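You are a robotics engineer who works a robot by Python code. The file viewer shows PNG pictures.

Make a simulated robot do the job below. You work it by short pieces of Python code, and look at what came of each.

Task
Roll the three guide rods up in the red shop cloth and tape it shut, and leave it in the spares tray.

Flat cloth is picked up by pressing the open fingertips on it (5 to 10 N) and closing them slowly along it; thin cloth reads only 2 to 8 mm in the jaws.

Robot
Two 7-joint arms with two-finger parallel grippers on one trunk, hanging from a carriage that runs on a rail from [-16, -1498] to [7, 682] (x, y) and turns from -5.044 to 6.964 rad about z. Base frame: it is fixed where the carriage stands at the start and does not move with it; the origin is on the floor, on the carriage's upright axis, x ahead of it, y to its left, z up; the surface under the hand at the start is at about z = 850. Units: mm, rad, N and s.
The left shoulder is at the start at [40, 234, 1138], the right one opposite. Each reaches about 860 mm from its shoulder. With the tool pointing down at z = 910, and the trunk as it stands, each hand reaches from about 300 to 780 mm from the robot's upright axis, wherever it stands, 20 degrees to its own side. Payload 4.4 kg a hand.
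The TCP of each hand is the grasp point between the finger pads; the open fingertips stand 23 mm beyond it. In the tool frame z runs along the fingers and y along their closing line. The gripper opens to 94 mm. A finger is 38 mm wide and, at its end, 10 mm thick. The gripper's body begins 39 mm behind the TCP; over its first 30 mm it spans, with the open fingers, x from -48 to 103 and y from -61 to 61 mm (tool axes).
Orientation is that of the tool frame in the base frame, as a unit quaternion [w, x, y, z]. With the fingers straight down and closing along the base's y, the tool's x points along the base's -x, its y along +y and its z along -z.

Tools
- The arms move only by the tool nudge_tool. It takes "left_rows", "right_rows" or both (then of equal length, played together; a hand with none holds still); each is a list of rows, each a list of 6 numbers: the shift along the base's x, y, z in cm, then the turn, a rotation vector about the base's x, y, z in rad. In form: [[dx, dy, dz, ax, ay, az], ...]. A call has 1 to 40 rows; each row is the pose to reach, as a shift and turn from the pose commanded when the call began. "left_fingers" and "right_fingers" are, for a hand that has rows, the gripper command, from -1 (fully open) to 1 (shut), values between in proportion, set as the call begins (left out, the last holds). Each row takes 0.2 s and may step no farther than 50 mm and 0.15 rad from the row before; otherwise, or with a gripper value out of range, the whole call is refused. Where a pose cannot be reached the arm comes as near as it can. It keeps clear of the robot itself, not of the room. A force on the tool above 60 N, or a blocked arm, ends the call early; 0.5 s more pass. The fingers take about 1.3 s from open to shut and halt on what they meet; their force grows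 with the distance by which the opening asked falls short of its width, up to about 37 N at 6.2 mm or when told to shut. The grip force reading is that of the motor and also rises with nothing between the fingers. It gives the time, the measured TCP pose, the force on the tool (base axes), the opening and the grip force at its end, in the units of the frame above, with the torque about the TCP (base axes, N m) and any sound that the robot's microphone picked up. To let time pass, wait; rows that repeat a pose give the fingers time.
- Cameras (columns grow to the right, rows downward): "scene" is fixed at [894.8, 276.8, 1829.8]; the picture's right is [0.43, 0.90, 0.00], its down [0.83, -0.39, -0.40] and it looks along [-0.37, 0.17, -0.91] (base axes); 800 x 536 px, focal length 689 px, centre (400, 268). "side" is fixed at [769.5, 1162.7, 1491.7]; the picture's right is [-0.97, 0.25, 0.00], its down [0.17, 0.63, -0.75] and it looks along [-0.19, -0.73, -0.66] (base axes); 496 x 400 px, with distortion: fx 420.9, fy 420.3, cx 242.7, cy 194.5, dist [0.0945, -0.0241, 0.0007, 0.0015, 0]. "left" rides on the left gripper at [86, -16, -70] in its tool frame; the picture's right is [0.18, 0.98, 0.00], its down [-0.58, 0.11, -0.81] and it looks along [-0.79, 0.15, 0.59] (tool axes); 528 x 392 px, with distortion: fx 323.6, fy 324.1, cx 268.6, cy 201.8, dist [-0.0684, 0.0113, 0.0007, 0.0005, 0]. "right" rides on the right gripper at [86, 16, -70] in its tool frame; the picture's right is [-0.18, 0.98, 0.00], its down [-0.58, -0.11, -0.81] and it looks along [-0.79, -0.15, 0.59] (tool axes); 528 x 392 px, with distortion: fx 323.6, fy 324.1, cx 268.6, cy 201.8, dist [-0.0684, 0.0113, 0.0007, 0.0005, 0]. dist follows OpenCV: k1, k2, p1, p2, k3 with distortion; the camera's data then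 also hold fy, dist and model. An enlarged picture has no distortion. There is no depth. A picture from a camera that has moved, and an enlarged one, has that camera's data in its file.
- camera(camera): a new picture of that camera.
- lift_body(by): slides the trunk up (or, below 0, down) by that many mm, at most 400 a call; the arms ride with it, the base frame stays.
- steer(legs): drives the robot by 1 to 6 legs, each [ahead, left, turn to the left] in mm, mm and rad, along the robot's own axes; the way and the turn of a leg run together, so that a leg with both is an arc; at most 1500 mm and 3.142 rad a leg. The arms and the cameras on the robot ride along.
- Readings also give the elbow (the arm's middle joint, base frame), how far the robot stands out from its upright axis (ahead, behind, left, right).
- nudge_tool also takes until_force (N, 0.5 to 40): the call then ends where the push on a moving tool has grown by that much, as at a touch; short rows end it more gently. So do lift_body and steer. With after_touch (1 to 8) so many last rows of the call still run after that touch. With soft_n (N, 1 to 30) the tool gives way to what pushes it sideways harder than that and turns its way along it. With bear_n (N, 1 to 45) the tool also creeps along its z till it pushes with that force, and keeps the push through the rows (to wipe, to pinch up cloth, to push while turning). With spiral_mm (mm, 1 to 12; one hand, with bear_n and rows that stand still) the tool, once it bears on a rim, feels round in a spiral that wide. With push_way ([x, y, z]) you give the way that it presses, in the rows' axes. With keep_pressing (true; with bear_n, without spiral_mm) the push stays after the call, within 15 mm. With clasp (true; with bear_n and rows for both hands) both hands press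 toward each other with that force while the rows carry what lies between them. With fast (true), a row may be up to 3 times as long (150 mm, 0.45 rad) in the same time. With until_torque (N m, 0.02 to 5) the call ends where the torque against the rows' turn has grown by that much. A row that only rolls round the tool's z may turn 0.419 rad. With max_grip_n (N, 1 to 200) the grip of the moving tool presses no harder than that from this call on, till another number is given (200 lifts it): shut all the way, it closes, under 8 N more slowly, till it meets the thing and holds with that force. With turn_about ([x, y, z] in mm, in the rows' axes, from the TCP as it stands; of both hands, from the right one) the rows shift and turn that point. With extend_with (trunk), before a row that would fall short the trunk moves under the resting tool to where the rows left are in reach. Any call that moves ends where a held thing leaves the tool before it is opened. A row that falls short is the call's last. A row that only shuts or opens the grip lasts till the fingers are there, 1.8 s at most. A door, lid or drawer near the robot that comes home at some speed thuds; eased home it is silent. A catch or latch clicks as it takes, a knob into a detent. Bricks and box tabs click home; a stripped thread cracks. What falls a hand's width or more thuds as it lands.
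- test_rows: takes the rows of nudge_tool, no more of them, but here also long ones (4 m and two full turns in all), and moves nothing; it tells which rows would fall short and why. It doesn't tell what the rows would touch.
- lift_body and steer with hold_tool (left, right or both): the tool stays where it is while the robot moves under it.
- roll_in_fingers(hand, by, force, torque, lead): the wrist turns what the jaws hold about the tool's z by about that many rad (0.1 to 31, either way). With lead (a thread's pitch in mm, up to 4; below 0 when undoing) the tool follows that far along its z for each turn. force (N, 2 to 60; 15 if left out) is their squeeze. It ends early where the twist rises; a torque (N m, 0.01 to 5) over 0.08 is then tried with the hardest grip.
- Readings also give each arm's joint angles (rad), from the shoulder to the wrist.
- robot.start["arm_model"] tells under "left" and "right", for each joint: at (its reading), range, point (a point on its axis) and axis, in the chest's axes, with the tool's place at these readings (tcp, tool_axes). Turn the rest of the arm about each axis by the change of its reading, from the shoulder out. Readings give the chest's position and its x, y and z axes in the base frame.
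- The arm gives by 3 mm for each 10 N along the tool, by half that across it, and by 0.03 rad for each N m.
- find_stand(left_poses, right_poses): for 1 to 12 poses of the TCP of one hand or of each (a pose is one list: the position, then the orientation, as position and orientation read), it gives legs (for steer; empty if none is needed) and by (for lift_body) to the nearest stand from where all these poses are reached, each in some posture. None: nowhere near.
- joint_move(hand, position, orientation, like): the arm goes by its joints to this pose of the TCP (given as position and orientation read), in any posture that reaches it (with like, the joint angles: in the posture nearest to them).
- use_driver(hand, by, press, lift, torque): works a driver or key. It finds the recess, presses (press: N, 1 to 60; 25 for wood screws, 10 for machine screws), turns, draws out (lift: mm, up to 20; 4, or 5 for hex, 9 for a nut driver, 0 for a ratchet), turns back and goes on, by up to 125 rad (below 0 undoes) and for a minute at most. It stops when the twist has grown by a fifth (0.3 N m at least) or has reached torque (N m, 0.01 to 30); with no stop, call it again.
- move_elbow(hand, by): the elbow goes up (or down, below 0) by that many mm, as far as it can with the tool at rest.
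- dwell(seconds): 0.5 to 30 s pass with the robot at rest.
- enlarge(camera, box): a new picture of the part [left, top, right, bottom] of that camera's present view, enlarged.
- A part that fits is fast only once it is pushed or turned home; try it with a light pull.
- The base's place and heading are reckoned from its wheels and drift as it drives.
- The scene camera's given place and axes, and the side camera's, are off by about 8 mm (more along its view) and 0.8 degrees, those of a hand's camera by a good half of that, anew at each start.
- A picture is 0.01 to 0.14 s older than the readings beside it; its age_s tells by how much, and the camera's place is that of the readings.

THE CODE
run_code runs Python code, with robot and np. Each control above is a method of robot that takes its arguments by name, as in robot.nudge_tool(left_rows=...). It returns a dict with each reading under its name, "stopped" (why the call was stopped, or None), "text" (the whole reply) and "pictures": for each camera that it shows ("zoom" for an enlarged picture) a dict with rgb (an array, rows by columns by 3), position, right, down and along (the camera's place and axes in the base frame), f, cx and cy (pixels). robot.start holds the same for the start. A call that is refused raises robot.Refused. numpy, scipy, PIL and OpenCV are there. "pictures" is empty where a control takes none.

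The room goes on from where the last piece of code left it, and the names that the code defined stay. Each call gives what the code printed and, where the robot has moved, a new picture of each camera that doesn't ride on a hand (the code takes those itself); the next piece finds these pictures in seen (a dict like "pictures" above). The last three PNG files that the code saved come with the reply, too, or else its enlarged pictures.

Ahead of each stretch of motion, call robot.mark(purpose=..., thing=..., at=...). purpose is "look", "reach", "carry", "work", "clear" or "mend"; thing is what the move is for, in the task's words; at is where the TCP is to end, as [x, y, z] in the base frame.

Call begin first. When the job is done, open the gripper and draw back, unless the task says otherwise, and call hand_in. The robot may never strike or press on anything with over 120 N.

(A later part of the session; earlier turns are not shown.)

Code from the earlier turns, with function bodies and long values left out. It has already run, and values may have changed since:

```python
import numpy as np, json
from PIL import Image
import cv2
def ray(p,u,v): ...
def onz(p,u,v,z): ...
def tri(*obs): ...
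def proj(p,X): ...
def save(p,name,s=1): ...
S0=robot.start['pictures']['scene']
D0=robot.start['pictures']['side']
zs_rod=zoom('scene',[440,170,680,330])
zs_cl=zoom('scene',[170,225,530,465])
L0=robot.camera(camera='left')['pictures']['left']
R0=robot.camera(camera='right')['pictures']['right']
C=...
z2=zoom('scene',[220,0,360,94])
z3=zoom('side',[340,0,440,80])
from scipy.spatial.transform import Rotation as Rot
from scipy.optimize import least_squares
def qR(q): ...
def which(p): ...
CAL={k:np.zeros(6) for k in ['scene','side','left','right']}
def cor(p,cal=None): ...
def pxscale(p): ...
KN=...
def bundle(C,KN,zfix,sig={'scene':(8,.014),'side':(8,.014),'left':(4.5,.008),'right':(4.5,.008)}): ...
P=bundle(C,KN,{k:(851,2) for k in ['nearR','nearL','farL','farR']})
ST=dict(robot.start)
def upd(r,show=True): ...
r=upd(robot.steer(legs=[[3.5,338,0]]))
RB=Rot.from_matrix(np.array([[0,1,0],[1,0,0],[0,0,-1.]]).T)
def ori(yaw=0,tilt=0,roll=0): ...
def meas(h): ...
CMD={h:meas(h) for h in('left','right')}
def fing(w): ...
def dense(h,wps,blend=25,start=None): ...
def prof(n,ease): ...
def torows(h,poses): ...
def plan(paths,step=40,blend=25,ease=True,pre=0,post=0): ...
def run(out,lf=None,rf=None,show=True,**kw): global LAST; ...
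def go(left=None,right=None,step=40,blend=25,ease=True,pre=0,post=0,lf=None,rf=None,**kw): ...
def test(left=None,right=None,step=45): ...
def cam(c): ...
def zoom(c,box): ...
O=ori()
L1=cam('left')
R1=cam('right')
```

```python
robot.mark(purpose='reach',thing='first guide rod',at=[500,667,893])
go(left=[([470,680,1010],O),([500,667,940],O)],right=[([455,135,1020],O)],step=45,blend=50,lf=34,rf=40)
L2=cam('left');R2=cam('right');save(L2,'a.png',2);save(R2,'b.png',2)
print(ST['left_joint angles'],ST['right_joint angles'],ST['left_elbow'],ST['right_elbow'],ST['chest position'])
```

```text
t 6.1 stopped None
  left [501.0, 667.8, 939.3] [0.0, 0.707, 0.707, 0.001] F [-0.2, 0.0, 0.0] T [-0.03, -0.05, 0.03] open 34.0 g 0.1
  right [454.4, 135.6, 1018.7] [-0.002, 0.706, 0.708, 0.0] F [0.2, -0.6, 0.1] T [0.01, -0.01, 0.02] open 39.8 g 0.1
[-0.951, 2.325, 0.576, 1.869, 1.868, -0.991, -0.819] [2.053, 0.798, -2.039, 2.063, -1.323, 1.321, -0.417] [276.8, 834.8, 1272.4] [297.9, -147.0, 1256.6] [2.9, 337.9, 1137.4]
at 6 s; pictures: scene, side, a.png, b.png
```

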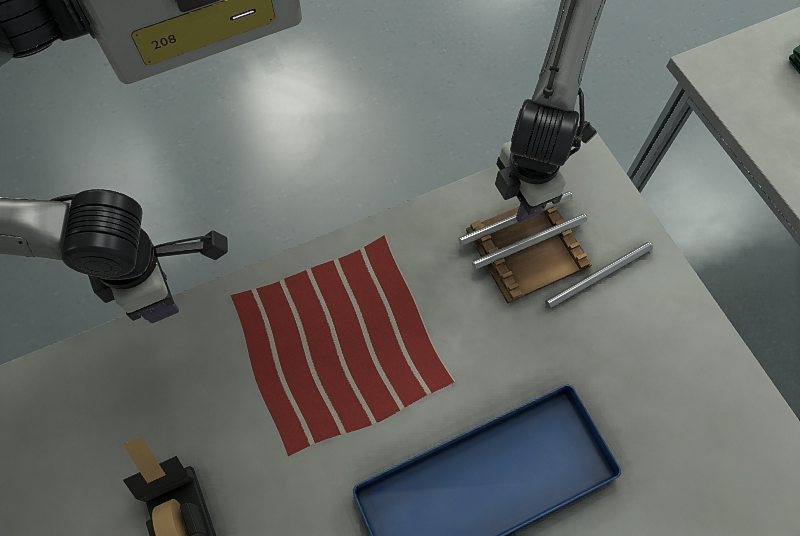

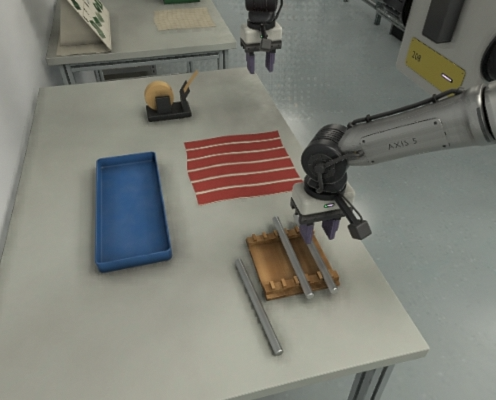

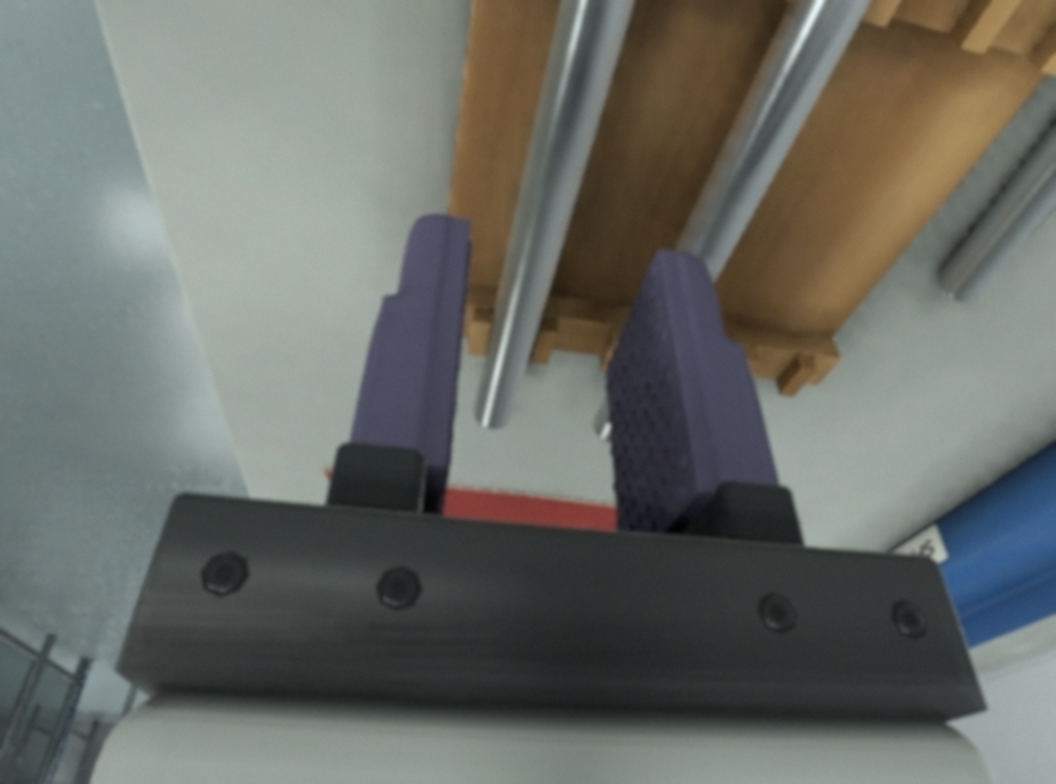

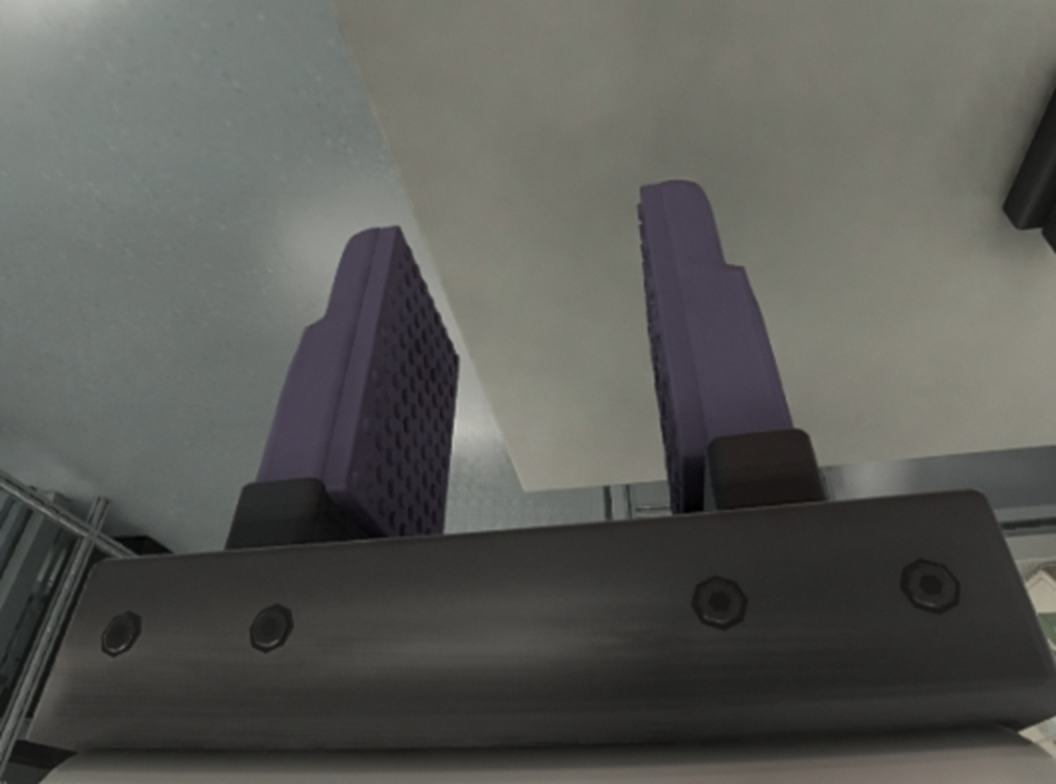

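```python
def tp(pos,q,v): return np.array(pos)+qR(q).apply(v)
s=robot.start
for u,v,t in[(302,197,(19,-47,23)),(806,276,(19,47,23)),(727,385,(-19,47,23)),(317,330,(-19,-47,23))]:
    X=tp(s['left_position'],s['left_orientation'],t);print('L',proj(cor(L0),X)*2,(u,v));KN.append((L0,u/2,v/2,X))
for u,v,t in[(259,251,(19,-47,23)),(811,163,(19,47,23)),(343,376,(-19,-47,23)),(787,318,(-19,47,23))]:
    X=tp(s['right_position'],s['right_orientation'],t);print('R',proj(cor(R0),X)*2,(u,v));KN.append((R0,u/2,v/2,X))
for n,p,u,v in[('rod1a',L1,194,235),('rod1b',L1,486,275),('rod2b',L1,479,319),('rod3a',L1,329,363),('rod3b',L1,554,376),('nearL',L1,22,96),('farL',L1,129,364),('farR',R1,286,209),('farL',R1,640,157),('rod3a',R1,936,50),('rod1a',L2,490,416),('rod3a',L2,957,280)]:
    print(n,(proj(cor(p),P[n])*2).round(),(u,v));C[n].append((p,u/2,v/2))
P=bundle(C,KN,{k:(851,2) for k in ['nearR','nearL','farL','farR']})
for k,v in P.items(): print(k,v)
def draw(p,lines,name,s=2):
    im=np.ascontiguousarray(np.array(Image.fromarray(np.asarray(p['rgb']).astype('uint8')).resize((int(p['rgb'].shape[1]*s),int(p['rgb'].shape[0]*s)),Image.LANCZOS)))
    q=cor(p)
    for ln in lines:
        pts=[]
        for a,b in zip(ln[:-1],ln[1:]):
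            for t in np.linspace(0,1,12):
                X=np.array(a,float)*(1-t)+np.array(b,float)*t
                if (X-q['position'])@q['along']>20:
                    w=proj(q,X)*s
                    if np.abs(w).max()<3000: pts.append(w)
        if pts: cv2.polylines(im,[np.array(pts).round().astype(np.int32)],False,(0,255,0),1)
    Image.fromarray(im).save(name)
ls=[]
for n in '123':
    for d in(-8,0,8): ls.append([P['rod%sa'%n]+[d,0,0],P['rod%sb'%n]+[d,0,0]])
draw(L2,ls,'a.png');draw(zs_rod,ls,'b.png',1)
```

```text
L [292.30997168 184.84808308] (302, 197)
L [806.34432022 266.47499558] (806, 276)
L [724.3167773 386.7609445] (727, 385)
L [311.08495596 334.43295091] (317, 330)
R [269.70820688 244.19158132] (259, 251)
R [802.18467273 162.85718918] (811, 163)
R [352.18992551 372.07671611] (343, 376)
R [777.54412792 321.41206794] (787, 318)
rod1a [195. 234.] (194, 235)
rod1b [486. 275.] (486, 275)
rod2b [477. 319.] (479, 319)
rod3a [327. 362.] (329, 363)
rod3b [553. 379.] (554, 376)
nearL [18. 93.] (22, 96)
farL [129. 364.] (129, 364)
farR [288. 207.] (286, 209)
farL [636. 153.] (640, 157)
rod3a [935.  50.] (936, 50)
rod1a [490. 411.] (490, 416)
rod3a [964. 282.] (957, 280)
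cost 24.07674960864768 {'scene': (array([-3.5, -1.8, -0.3]), array([ 0.61,  0.08, -0.05])), 'side': (array([-1. , -1.7,  3.4]), array([-0.15, -0.03, -0.02])), 'left': (array([-1.8, -1.8, -3.9]), array([ 0.03,  0.03, -0.27])), 'right': (array([-0.2, -0.2,  3.1]), array([ 0.25, -0.19,  0.09]))}
nearR [420.5 213.9 851.7]
nearL [427.5 471.4 850.4]
farL [688.5 460.7 850.3]
farR [682.8 203.3 850.1]
rod1a [499.2 568.  875.7]
rod1b [500.5 765.  874.8]
rod2a [544.7 567.8 875.1]
rod2b [545.8 764.8 874.8]
rod3a [643.5 643.2 855.6]
rod3b [626.4 840.5 855.9]
tapeTipR [608.3  35.2 973.4]
tapeTipL [609.2  59.5 974.9]
tapeRootR [651.4  34.4 917.2]
tapeRootL [651.8  58.8 919.3]
ledgeR [638.9  12.4 934.5]
ledgeL [638.8  81.6 933.7]
tableL [389.3 885.8 846.2]
trayNL [765.6 604.1 874.2]
trayFL [902.8 601.5 874.5]
trayNR [762.2 267.4 880. ]
at 6 s; pictures: a.png, b.png
```

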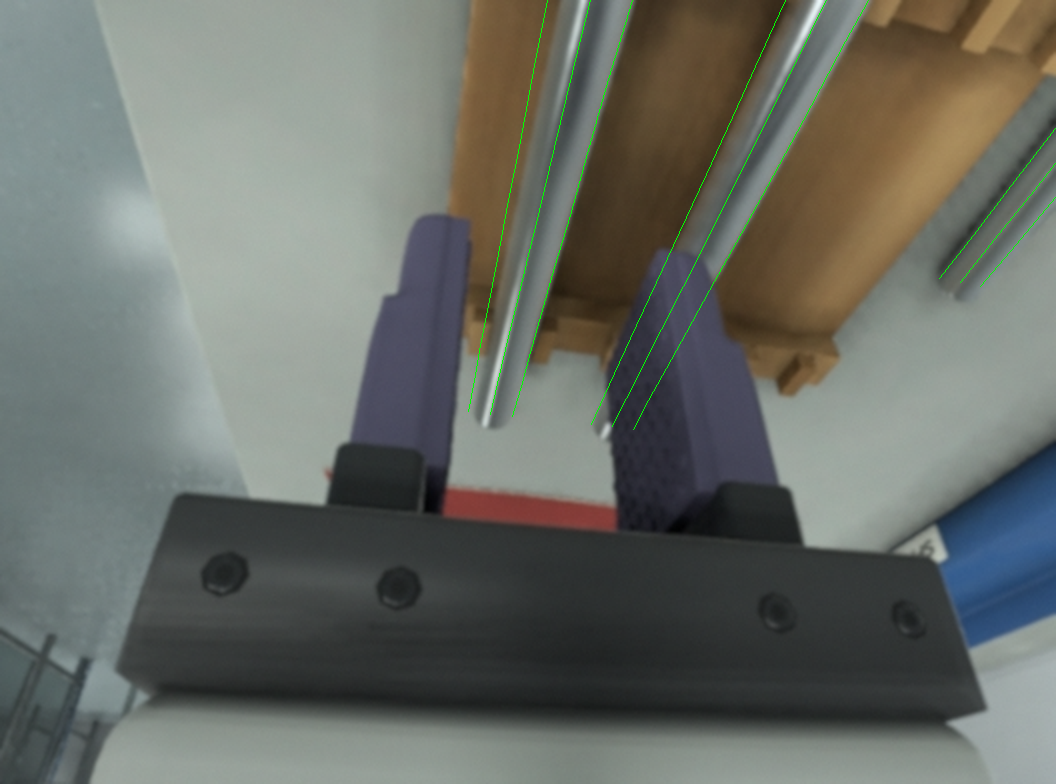

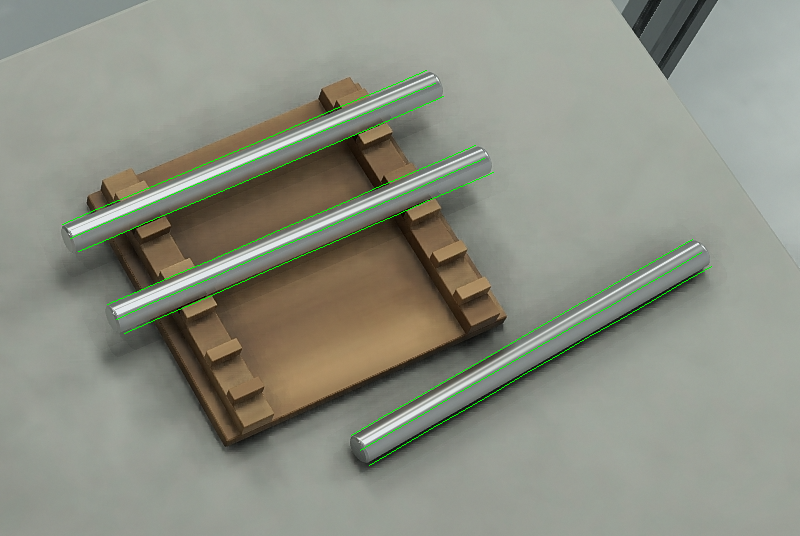

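```python
robot.mark(purpose='reach',thing='first guide rod',at=[500,666,893])
O1=ori(-.4)
go(left=[([500,666.5,893.5],O1)],step=25)
def grip(h,w,**kw):
    return run({h:[CMD[h]]},**{('lf' if h=='left' else 'rf'):w},**kw)
grip('left',0)
L3=cam('left');save(L3,'a.png',2)
```

```text
t 6.9 stopped None
  left [498.8, 665.9, 892.7] [0.0, 0.71, 0.704, 0.001] F [-0.5, -0.1, 1.0] T [-0.03, -0.02, 0.0] open 34.0 g 0.1
  right [454.4, 135.3, 1018.9] [-0.001, 0.706, 0.708, 0.0] F [0.2, -0.2, -0.2] T [0.04, 0.0, 0.01] open 39.8 g 0.1
t 7.9 stopped None
  left [501.6, 665.3, 893.9] [0.001, 0.711, 0.703, 0.002] F [3.5, 0.1, 0.1] T [-0.01, -0.06, -0.03] open 13.2 g 37.2
  right [455.7, 136.0, 1022.4] [-0.001, 0.706, 0.708, 0.001] F [-0.3, -0.2, -0.1] T [-0.02, 0.02, 0.0] open 39.8 g 0.2
at 8 s; pictures: scene, side, a.png
```

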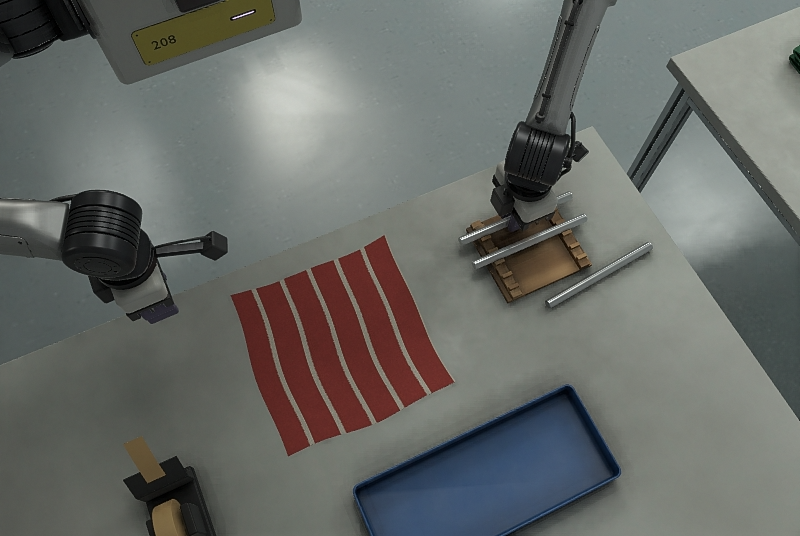

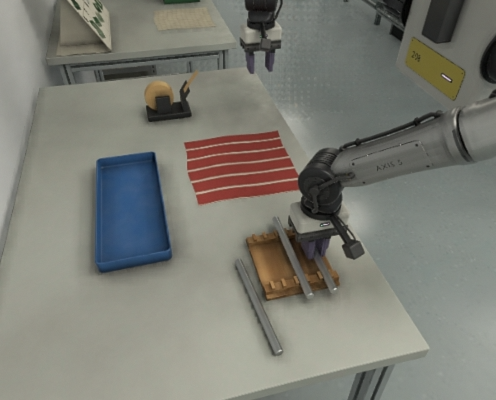

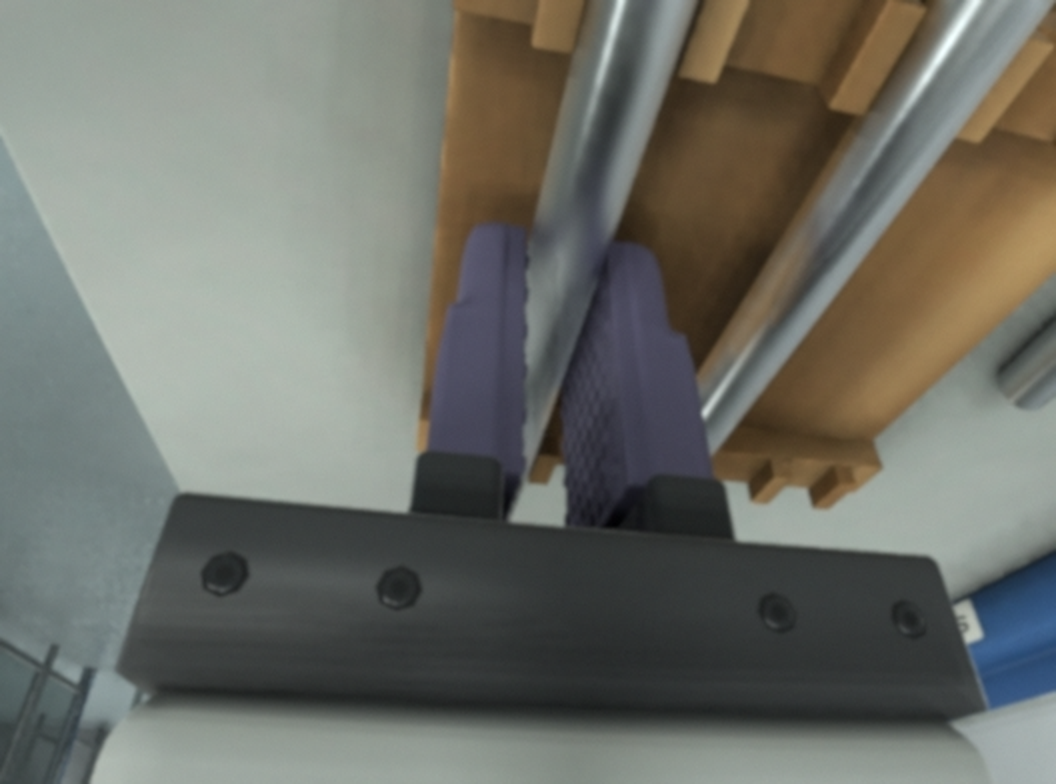

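```python
def redmask(p):
    a=np.asarray(p['rgb']).astype(float);return ((a[...,0]>a[...,1]*1.5)&(a[...,0]>a[...,2]*1.5)&(a[...,1]<a[...,2]*1.3)&(a[...,0]>40)).astype('uint8')
def topview(p,z=851,xr=(380,800),yr=(140,560),s=2,grid=20):
    q=cor(p);xs=np.arange(xr[0],xr[1],1/s);ys=np.arange(yr[0],yr[1],1/s)
    X,Y=np.meshgrid(xs,ys,indexing='ij');W=np.stack([X,Y,np.full_like(X,z)],-1)-q['position']
    d=W@q['along'];x=W@q['right']/d;y=W@q['down']/d
    if 'dist' in q:
        k1,k2,p1,p2,k3=q['dist'];r=x*x+y*y;sc=1+k1*r+k2*r*r;x,y=x*sc+2*p1*x*y+p2*(r+2*x*x),y*sc+p1*(r+2*y*y)+2*p2*x*y
    im=cv2.remap(np.asarray(p['rgb']).astype('uint8'),(q['cx']+q['f']*x).astype('float32'),(q['cy']+q.get('fy',q['f'])*y).astype('float32'),cv2.INTER_CUBIC)
    im=np.ascontiguousarray(im)
    for x in range(int(np.ceil(xr[0]/grid)*grid),xr[1],grid):
        r=int((x-xr[0])*s);cv2.putText(im,str(x),(0,r+4),0,.38,(255,255,0),1)
        for y in range(int(np.ceil(yr[0]/grid)*grid),yr[1],grid): cv2.circle(im,(int((y-yr[0])*s),r),1,(0,255,0),-1)
    for y in range(int(np.ceil(yr[0]/grid)*grid),yr[1],grid): cv2.putText(im,str(y),(int((y-yr[0])*s)-11,10),0,.38,(255,255,0),1)
    return im
Image.fromarray(topview(zs_cl,xr=(380,740),yr=(160,520),s=2.5)).save('a.png')
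```

```text
at 8 s; pictures: a.png
```

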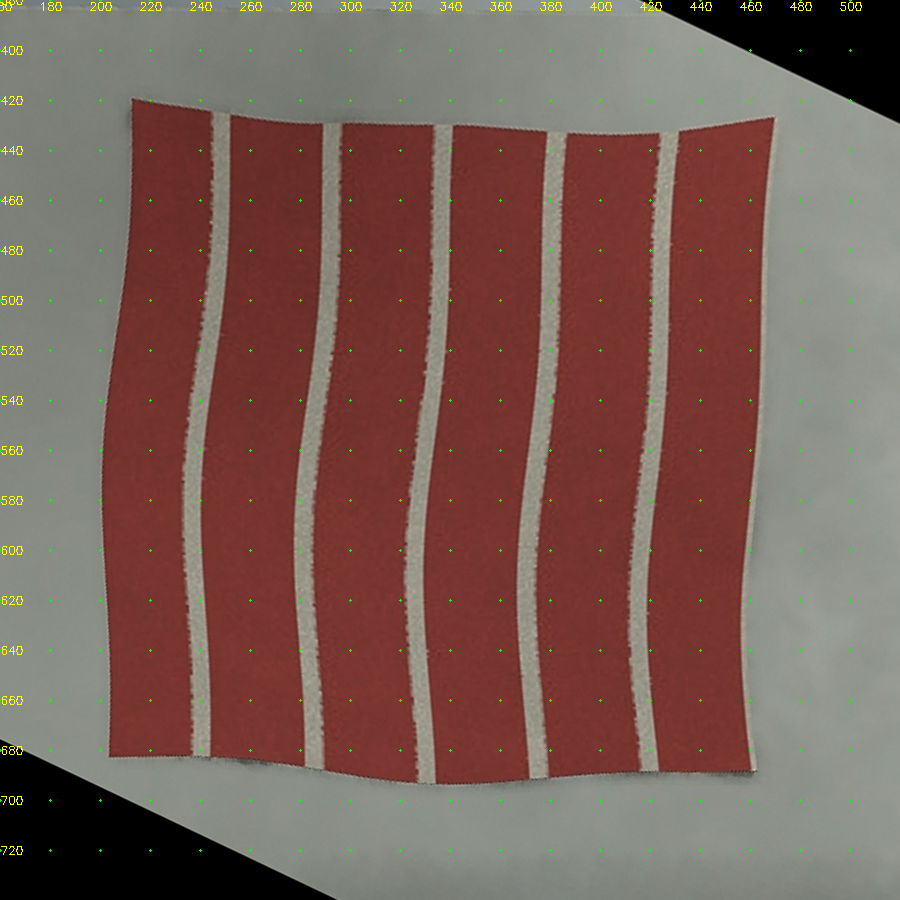

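```python
OC=ori(-2)
robot.mark(purpose='carry',thing='first guide rod',at=[497,334,877])
CMD['left']=(np.array([501.,666,893.5]),O1)
go(left=[([501,666,945],O1),([497,334,935],OC),([497,334,884],OC)],step=40,blend=35)
print(ST['chest position'])
go(left=[([497,334,872],OC)],step=2,ease=False,until_force=2.0)
L4=cam('left');save(L4,'a.png',2)
```

```text
t 9.8 stopped None
  left [498.7, 506.4, 940.4] [0.002, 0.716, 0.698, -0.001] F [-0.3, 0.0, -2.0] T [-0.05, 0.0, 0.02] open 13.2 g 36.7
  right [453.5, 134.6, 1021.0] [-0.002, 0.706, 0.708, 0.0] F [-0.6, -0.1, -0.3] T [0.01, -0.02, 0.0] open 39.8 g 0.0
[3.6, 338.7, 1137.6]
t 10.9 stopped None
  left [495.4, 507.0, 933.1] [0.001, 0.716, 0.698, -0.001] F [0.0, -0.5, -3.1] T [0.0, -0.04, -0.02] open 13.2 g 36.8
  right [453.4, 134.1, 1021.0] [-0.002, 0.706, 0.708, 0.0] F [-0.5, 0.2, -0.1] T [-0.02, 0.0, 0.03] open 39.8 g 0.0
at 11 s; pictures: scene, side, a.png
```

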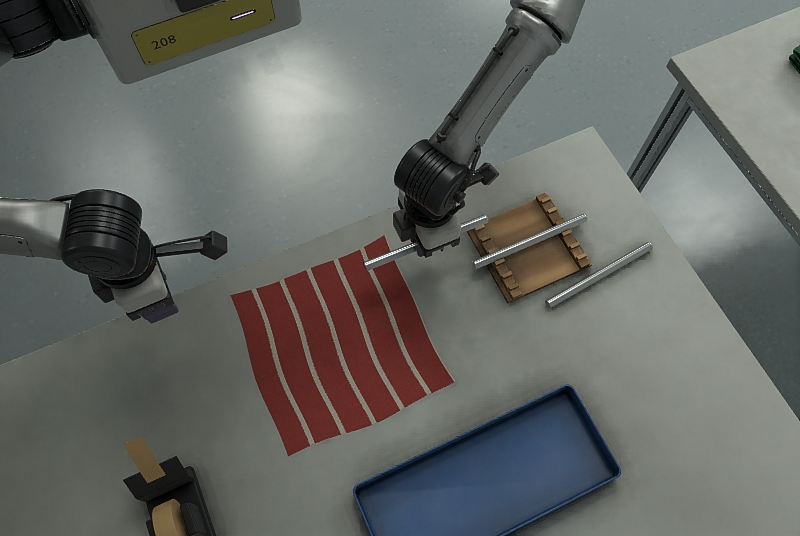

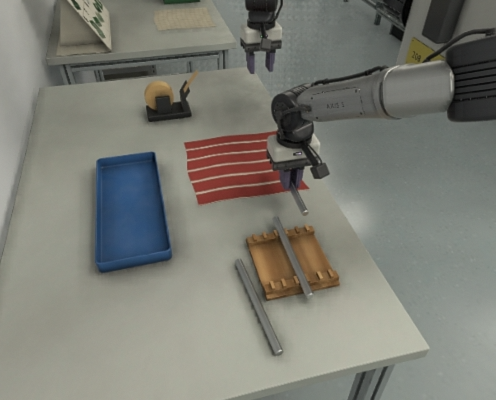

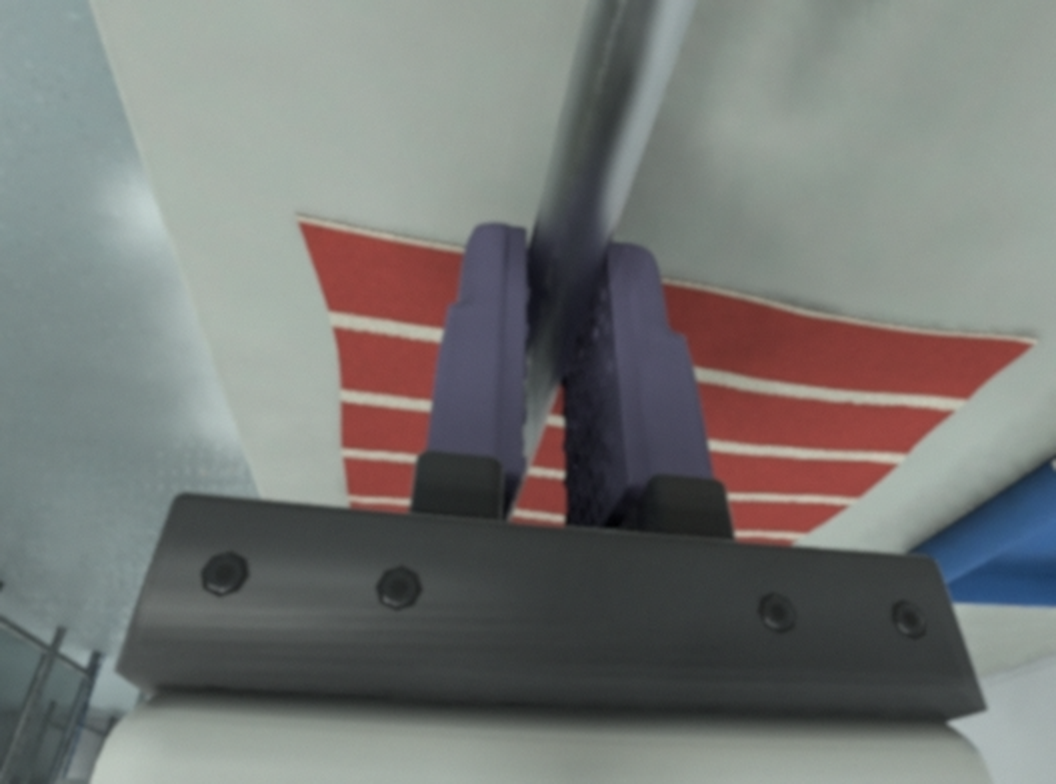

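```python
print(LAST['text'])
CMD['left']=(meas('left')[0],OC)
test(left=[([497,334,935],OC),([497,334,884],OC)],step=30)
test(left=[([525,334,935],OC),([525,334,884],OC)],step=30)
```

```text
clock: 10.9
left_position: [495.4, 507.0, 933.1]
left_orientation: [0.001, 0.716, 0.698, -0.001]
left_contact_force: [0.0, -0.5, -3.1]
left_wrist_torque: [0.0, -0.04, -0.02]
left_opening: 13.2
left_gripper_force: 36.8
left_joint angles: [-1.162, 2.557, 0.902, 1.902, 1.782, -1.063, -0.449]
left_elbow: [351.8, 757.4, 1247.6]
left hand out of reach, approached as far as the arm can: row 5 (row 5: joint 1, 2 at its end (1 is at the shoulder); short by 3.0 mm and 0.0 rad)
right_position: [453.4, 134.1, 1021.0]
right_orientation: [-0.002, 0.706, 0.708, 0.0]
right_contact_force: [-0.5, 0.2, -0.1]
right_wrist_torque: [-0.02, 0.0, 0.03]
right_opening: 39.8
right_gripper_force: 0.0
right_joint angles: [2.053, 0.798, -2.037, 2.061, -1.321, 1.323, -0.419]
right_elbow: [297.9, -144.8, 1252.1]
left joints allow a turn about the tool's z of: [2.443, -3.316]
trunk travel left (down, up): [-275.0, 495.0]
robot x, y, heading: [1.2, 339.7, 0.0]
stands out: [544.0, 94.0, 500.0, 560.0]
chest position: [3.6, 338.4, 1137.7]
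chest axes: [[1.0, 0.0, -0.0002], [0.0, 1.0, -0.0001], [0.0002, 0.0001, 1.0]]
left hand would fall short: row 1, 2, 3, 4, 5, 6, 7, 8, 9, 10 (row 1: joint 1, 2 at its end (1 is at the shoulder); short by 12.0 mm and 0.0 rad; another posture of the arm reaches the last pose; with extend_with the robot looks for a place from which the rows are in reach)
left hand would fall short: row 1, 2, 3, 4, 5, 6, 7, 8, 9, 10 (row 1: joint 1, 2 at its end (1 is at the shoulder); short by 13.0 mm and 0.0 rad; another posture of the arm reaches the last pose; with extend_with the robot looks for a place from which the rows are in reach)
at 11 s; pictures: scene, side
```

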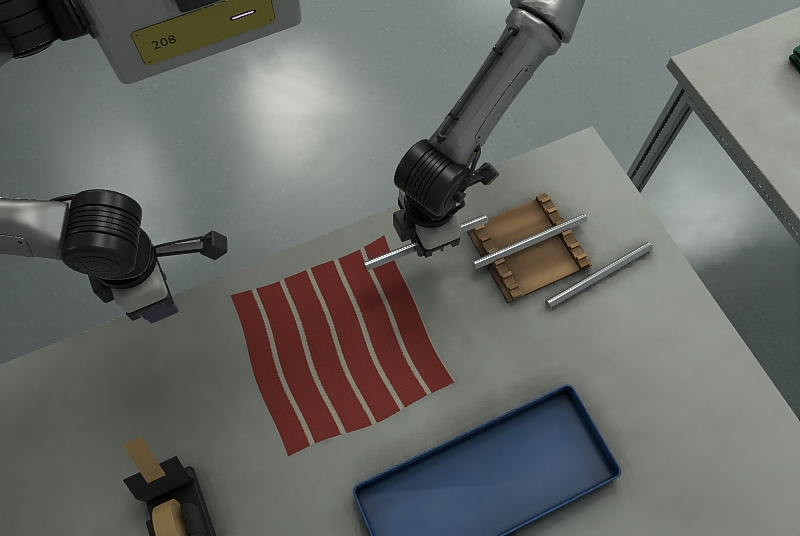

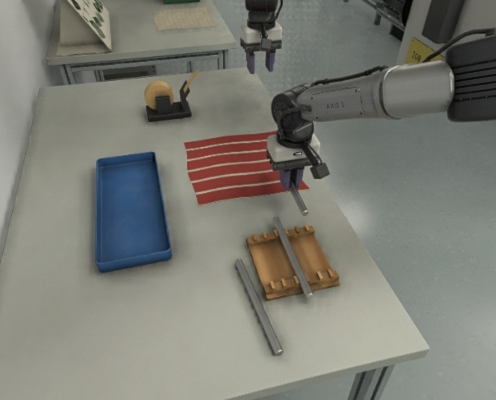

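```python
AM=robot.start['arm_model']
def fk(h,q):
    m=AM[h];R=Rot.identity();t=np.zeros(3);pts=[]
    for i in range(7):
        p=np.array(m['point'][i]);a=np.array(m['axis'][i]);pts.append(R.apply(p)+t)
        r=Rot.from_rotvec(a/np.linalg.norm(a)*(q[i]-m['at'][i]));t=t+R.apply(p-r.apply(p));R=R*r
    return R.apply(m['tcp'])+t,R*Rot.from_matrix(np.array(m['tool_axes']).T),pts
def ik(h,p,R,q0,chest,yaw=0,wq=1.,marg=.05):
    lo,hi=np.array(AM[h]['range']).T;Y=Rot.from_euler('z',-yaw)
    p=Y.apply(np.array(p,float)-chest);R=Y*R
    def res(q):
        a,b,_=fk(h,q);return np.r_[a-p,(b*R.inv()).as_rotvec()*300,(q-q0)*wq]
    s=least_squares(res,np.clip(q0,lo+marg+1e-3,hi-marg-1e-3),bounds=(lo+marg,hi-marg))
    return s.x,np.linalg.norm(s.fun[:6])
q=np.array(ST['left_joint angles']);ch=np.array(ST['chest position'])
print(fk('left',q)[0]+ch)
qg=np.array([q[0]+np.pi,np.pi-q[1],q[2]-np.pi,*q[3:]]);print(fk('left',qg)[0]+ch)
for cy in(166,250,338):
    c=np.array([2,cy,1137.])
    print('carriage',cy)
    for nm,p in[('rod2',[546,666,893]),('rod3',[635,742,876]),('pinch',[445,420,874]),('roll',[680,335,895]),('roll',[720,335,895])]:
        a,e=ik('left',p,O,qg,c);b,e2=ik('left',p,O,q,c);print(' ',nm,'good',a.round(2),round(e,1),'present',round(e2,1))
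    for nm,p in[('pinch',[440,250,874]),('fold',[600,250,890])]:
        a,e=ik('right',p,O,np.array(ST['right_joint angles']),c);print('  R',nm,a.round(2),round(e,1))
c=np.array([2,166,1137.])
qa,e=ik('left',[497,335,950],O,q,c);qb,e=ik('left',[546,666,980],O,qg,c)
for t in np.linspace(0,1,9):
    p,R,_=fk('left',qa+(qb-qa)*t);print((p+c).round(),R.apply([0,0,1]).round(2))
```

```text
[497.02707052 508.3267534  936.0253949 ]
[496.93970402 508.28411665 936.07901639]
carriage 166
  rod2 good [ 1.89  1.04 -2.32  1.4   1.83 -1.14 -1.32] 0.0 present 0.0
  rod3 good [ 1.54  0.74 -2.07  0.54  2.01 -1.3  -1.83] 0.0 present 59.0
  pinch good [ 1.95  0.8  -2.38  2.06  1.56 -0.98 -0.42] 0.0 present 0.0
  roll good [ 1.67  0.3  -2.11  0.99  1.95 -1.22 -0.98] 0.0 present 140.6
  roll good [ 1.59  0.16 -2.06  0.62  1.99 -1.31 -1.17] 0.0 present 167.2
  R pinch [ 1.7   0.02 -2.01  1.66 -1.47  1.13  0.02] 0.0
  R fold [ 1.62 -0.1  -1.98  0.98 -1.29  1.26 -0.55] 0.0
carriage 250
  rod2 good [ 1.91  0.95 -2.33  1.56  1.79 -1.1  -1.09] 0.0 present 0.0
  rod3 good [ 1.66  0.78 -2.16  0.93  1.95 -1.2  -1.52] 0.0 present 42.4
  pinch good [ 1.9   0.59 -2.31  2.04  1.58 -0.97 -0.22] 0.0 present 35.0
  roll good [ 1.65  0.13 -2.08  0.88  1.96 -1.24 -0.9 ] 0.0 present 186.8
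  roll good [ 1.54 -0.05 -2.04  0.39  1.99 -1.37 -1.16] 0.1 present 211.1
  R pinch [ 1.72  0.23 -2.04  1.85 -1.55  1.12  0.01] 0.0
  R fold [ 1.66  0.12 -2.    1.21 -1.33  1.22 -0.54] 0.0
carriage 338
  rod2 good [ 1.9   0.82 -2.31  1.66  1.78 -1.07 -0.86] 0.0 present 0.0
  rod3 good [ 1.71  0.73 -2.19  1.13  1.91 -1.15 -1.27] 0.0 present 42.1
  pinch good [ 1.86  0.37 -2.23  1.96  1.63 -0.96 -0.09] 0.0 present 97.4
  roll good [ 1.59 -0.1  -2.05  0.63  1.98 -1.31 -0.91] 0.0 present 242.5
  roll good [ 1.49 -0.26 -2.02  0.18  1.98 -1.39 -1.15] 17.6 present 264.5
  R pinch [ 1.74  0.46 -2.08  1.99 -1.61  1.11 -0.07] 0.0
  R fold [ 1.69  0.32 -2.03  1.37 -1.36  1.19 -0.59] 0.0
[490. 347. 957.] [ 0.01 -0.02 -1.  ]
[ 514.  532. 1029.] [ 0.13  0.16 -0.98]
[ 467.  686. 1069.] [ 0.15  0.19 -0.97]
[ 403.  777. 1043.] [ 0.15  0.1  -0.98]
[376. 798. 974.] [ 0.15 -0.07 -0.99]
[399. 763. 910.] [ 0.12 -0.23 -0.97]
[451. 706. 885.] [ 0.05 -0.3  -0.95]
[505. 665. 908.] [-0.   -0.22 -0.98]
[546. 666. 980.] [ 0.  0. -1.]
at 11 s; pictures: none, as the robot has not moved
```

```python
robot.mark(purpose='carry',thing='first guide rod',at=[497,334,877])
r=upd(robot.steer(legs=[[-1.8,-174,0]]));print(r['robot x, y, heading'])
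r=upd(robot.lift_body(by=-46))
print(r['text'])
for h in CMD: CMD[h]=(meas(h)[0],CMD[h][1])
L4=cam('left');save(L4,'a.png',2)
```

```text
t 13.0 stopped None
  left [495.6, 333.5, 933.4] [0.001, 0.717, 0.697, 0.0] F [-0.7, 0.5, -2.5] T [-0.01, -0.03, -0.01] open 13.2 g 37.4
  right [452.4, -40.0, 1020.2] [-0.002, 0.707, 0.707, 0.0] F [0.3, -0.1, -0.4] T [-0.02, 0.0, -0.01] open 39.8 g 0.0
[0.5, 165.2, -0.002]
t 14.2 stopped None
  left [495.6, 333.1, 889.0] [0.001, 0.717, 0.697, 0.0] F [-0.1, -0.7, -2.4] T [0.0, 0.01, 0.0] open 13.2 g 36.5
  right [452.0, -40.4, 975.3] [-0.002, 0.707, 0.707, 0.0] F [0.5, 0.1, -0.1] T [0.0, 0.02, 0.03] open 39.8 g 0.1
clock: 14.2
left_position: [495.6, 333.1, 889.0]
left_orientation: [0.001, 0.717, 0.697, 0.0]
left_contact_force: [-0.1, -0.7, -2.4]
left_wrist_torque: [0.0, 0.01, 0.0]
left_opening: 13.2
left_gripper_force: 36.5
left_joint angles: [-1.164, 2.557, 0.902, 1.902, 1.778, -1.063, -0.447]
left_elbow: [347.8, 585.8, 1203.3]
right_position: [452.0, -40.4, 975.3]
right_orientation: [-0.002, 0.707, 0.707, 0.0]
right_contact_force: [0.5, 0.1, -0.1]
right_wrist_torque: [0.0, 0.02, 0.03]
right_opening: 39.8
right_gripper_force: 0.1
right_joint angles: [2.051, 0.798, -2.037, 2.063, -1.325, 1.323, -0.417]
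right_elbow: [296.3, -317.8, 1207.6]
trunk travel left (down, up): [-227.0, 543.0]
robot x, y, heading: [0.5, 165.0, -0.002]
stands out: [545.0, 94.0, 500.0, 561.0]
chest position: [2.9, 163.7, 1092.5]
chest axes: [[1.0, -0.0022, 0.0001], [0.0022, 1.0, -0.0001], [-0.0001, 0.0001, 1.0]]
at 14 s; pictures: scene, side, a.png
```

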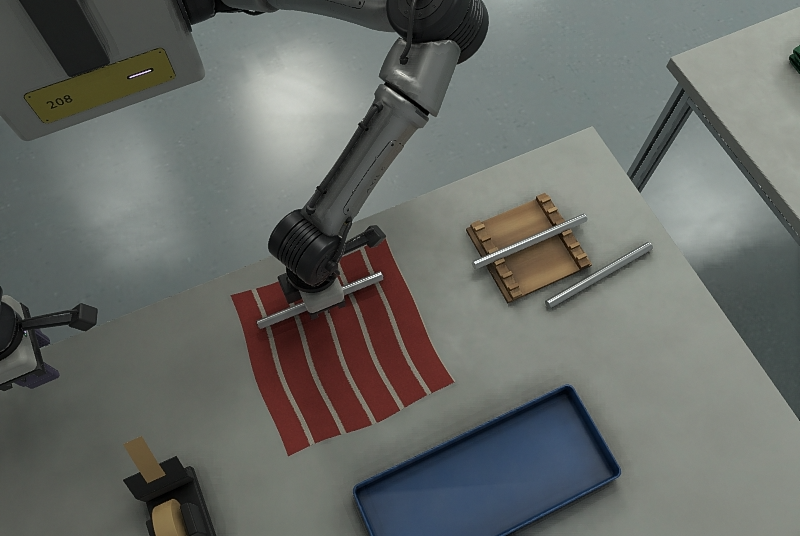

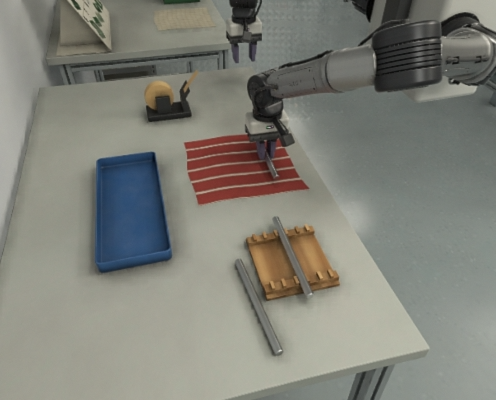

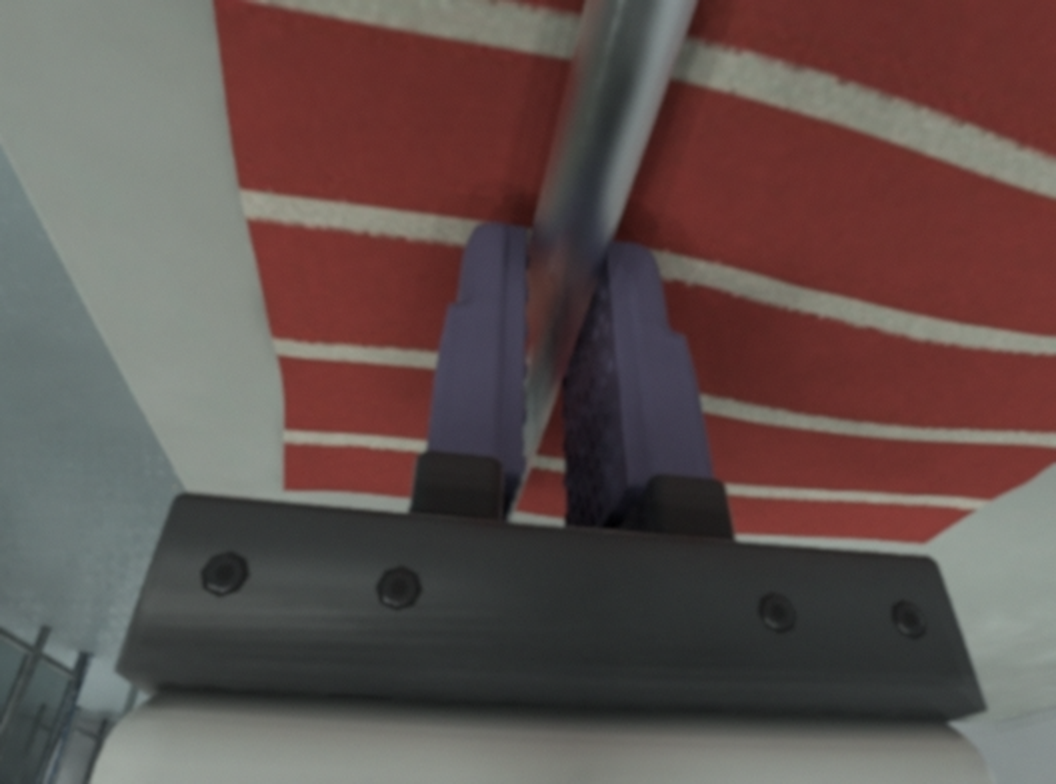

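```python
r=upd(robot.lift_body(by=-15,until_force=2.0))
print(r['text'][:900])
for h in CMD: CMD[h]=(meas(h)[0],CMD[h][1])
```

```text
t 15.9 stopped the force on the tool changed by as much as was asked; the commanded pose is now the measured one
  left [496.5, 332.8, 877.4] [0.001, 0.717, 0.697, 0.0] F [-0.1, -0.6, -2.9] T [0.05, 0.02, 0.0] open 13.2 g 36.2
  right [453.5, -40.8, 961.3] [-0.002, 0.707, 0.707, 0.0] F [0.6, 1.1, 0.0] T [0.0, 0.02, 0.01] open 39.8 g 0.0
clock: 15.9
left_position: [496.5, 332.8, 877.4]
left_orientation: [0.001, 0.717, 0.697, 0.0]
left_contact_force: [-0.1, -0.6, -2.9]
left_wrist_torque: [0.05, 0.02, 0.0]
left_opening: 13.2
left_gripper_force: 36.2
left_joint angles: [-1.162, 2.557, 0.904, 1.901, 1.782, -1.066, -0.449]
left_elbow: [348.0, 584.0, 1188.1]
right_position: [453.5, -40.8, 961.3]
right_orientation: [-0.002, 0.707, 0.707, 0.0]
right_contact_force: [0.6, 1.1, 0.0]
right_wrist_torque: [0.0, 0.02, 0.01]
right_opening: 39.8
right_gripper_force: 0.0
right_joint angles: [2.051, 0.798, -2.032, 2.061, -1.321, 1.328, -0.419]
right_elbow: [295.8, -320.6, 1193.9]
trunk travel left (down, up): [-217.0, 553.0]
robot x, y, heading: [0.5, 165.0, -0.002]
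stands out: [545.0, 94.0, 500.0, 561.0]
chest position: [0.4, 163.6, 1076.7]
chest axes: [[1.0, -0.0022, -0.0001], [0.0022, 1.0, -0.0001], [0.0001, 0.0001, 1.0]]
stopped: the f
at 16 s; pictures: scene, side
```

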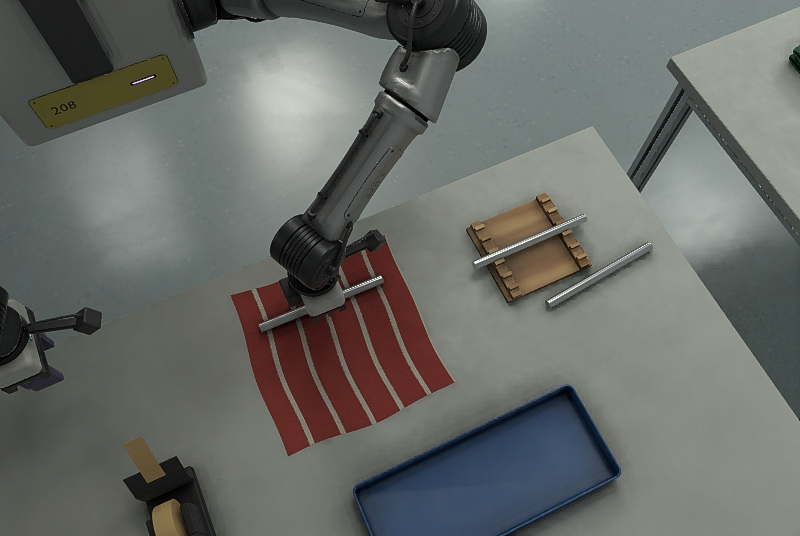

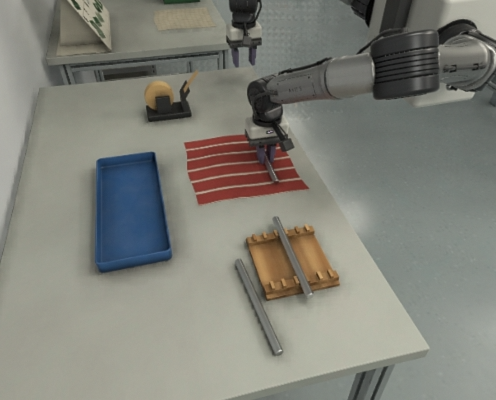

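```python
za=zoom('scene',[240,240,400,347]);zb=zoom('side',[235,135,315,199]);L5=cam('left')
save(za,'a.png');save(zb,'b.png',2);save(L5,'c.png',2)
```

```text
at 16 s; pictures: a.png, b.png, c.png
```

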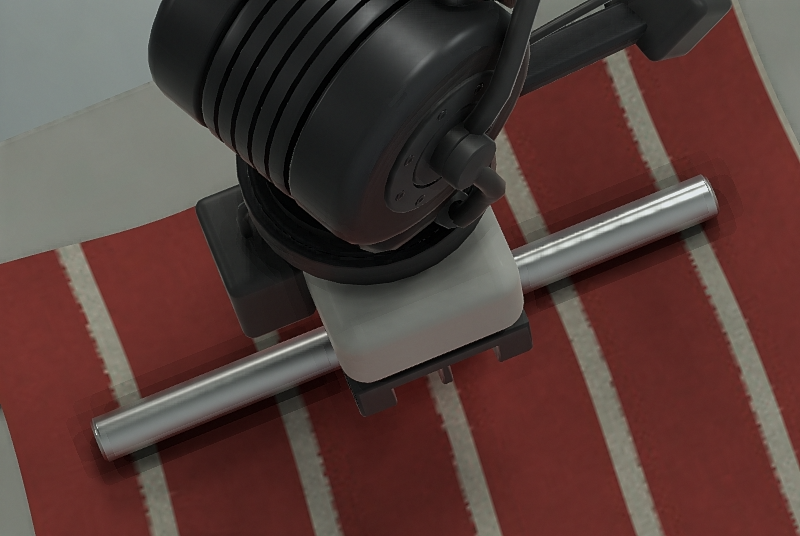

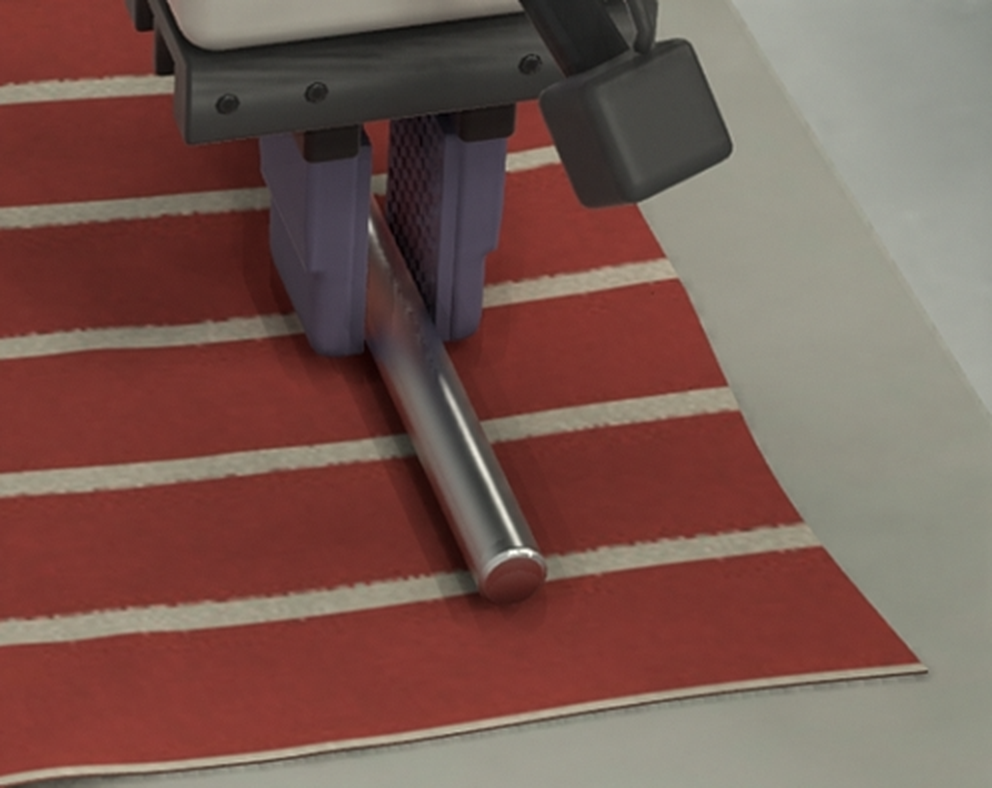

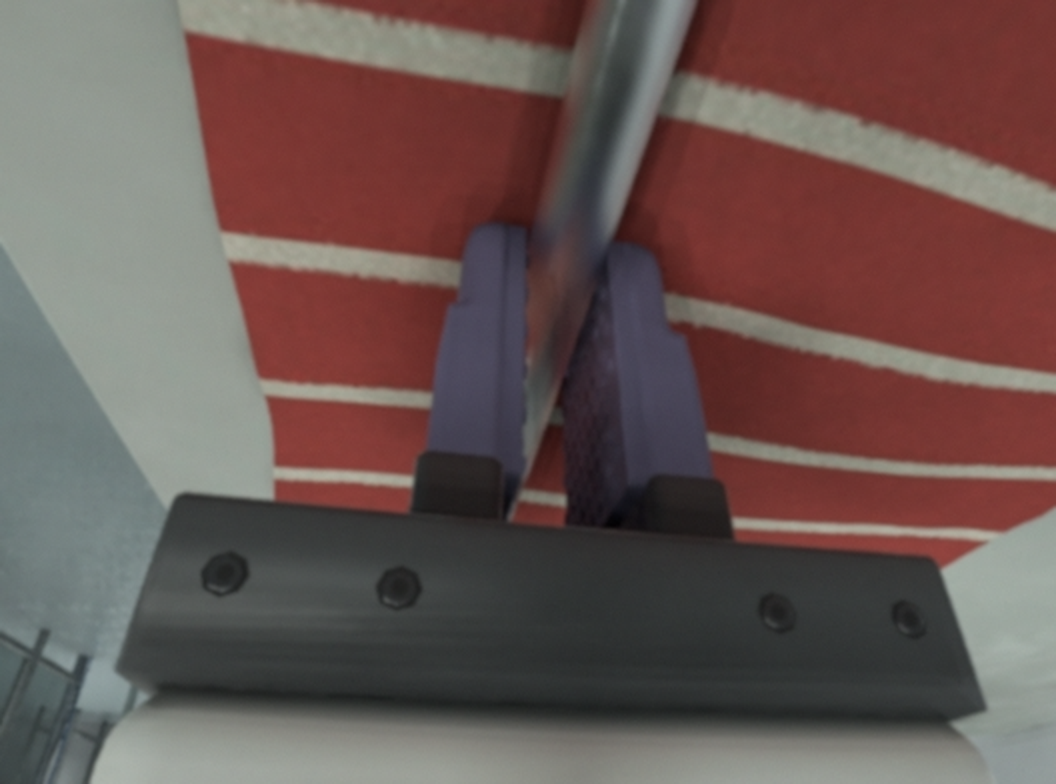

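```python
def T(*o): return tri(*[(cor(p),u,v) for p,u,v in o])
print(T((za,708,197),(zb,256,288.5)))
robot.mark(purpose='clear',thing='first guide rod',at=[496,333,915])
grip('left',22)
p=CMD['left'][0]
test(left=[(p+[0,0,40],OC),([490,420,1010],OC)])
c=np.array(ST['chest position'])
qa,e=ik('left',[490,420,1010],O,q,c);print(qa,e)
for tgt in([546,666,1000],[500,680,1000]):
  qb,e=ik('left',tgt,O,np.array([1.9,1.,-2.3,1.4,1.83,-1.14,-1.3]),c);print(qb,e)
  for t in np.linspace(0,1,9):
    pp,R,_=fk('left',qa+(qb-qa)*t);print((pp+c).round(),R.apply([0,0,1]).round(2))
```

```text
(array([497.4, 432.6, 856.7]), [0.1, 0.1])
t 16.9 stopped None
  left [496.6, 332.8, 877.5] [0.001, 0.717, 0.697, 0.0] F [-0.9, -0.7, 0.7] T [0.04, 0.02, -0.01] open 22.1 g 0.1
  right [453.6, -40.6, 961.1] [-0.002, 0.707, 0.707, 0.0] F [-0.8, 0.1, 0.1] T [0.02, -0.03, -0.02] open 39.8 g 0.0
every row is in reach
[-0.91009202  2.3253844   0.95921815  1.8990872   1.9593996  -1.35103297
 -0.66870922] 0.0022433795067164012
[ 2.18055032  1.04711169 -2.25905497  1.3901012   1.88339638 -1.48682647
 -1.34364659] 0.0015763777783810852
[ 490.  420. 1010.] [ 0.  0. -1.]
[ 480.  569. 1055.] [ 0.08  0.07 -0.99]
[ 435.  687. 1059.] [ 0.12  0.03 -0.99]
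[ 396.  753. 1016.] [ 0.14 -0.1  -0.99]
[393. 761. 953.] [ 0.13 -0.25 -0.96]
[427. 728. 906.] [ 0.09 -0.36 -0.93]
[476. 683. 896.] [ 0.02 -0.36 -0.93]
[520. 655. 928.] [-0.02 -0.23 -0.97]
[ 546.  666. 1000.] [ 0.  0. -1.]
[ 2.25361131  1.19135712 -2.25117529  1.54565144  1.80753133 -1.54435129
 -1.3029423 ] 0.0026162328536619445
[ 490.  420. 1010.] [ 0.  0. -1.]
[ 478.  563. 1059.] [ 0.08  0.1  -0.99]
[ 430.  678. 1071.] [ 0.11  0.08 -0.99]
[ 386.  745. 1038.] [ 0.13 -0.03 -0.99]
[375. 761. 983.] [ 0.13 -0.17 -0.98]
[399. 738. 937.] [ 0.1  -0.27 -0.96]
[441. 700. 923.] [ 0.04 -0.29 -0.96]
[479. 674. 945.] [ 0.   -0.19 -0.98]
[ 500.  680. 1000.] [ 0. -0. -1.]
at 17 s; pictures: scene, side
```

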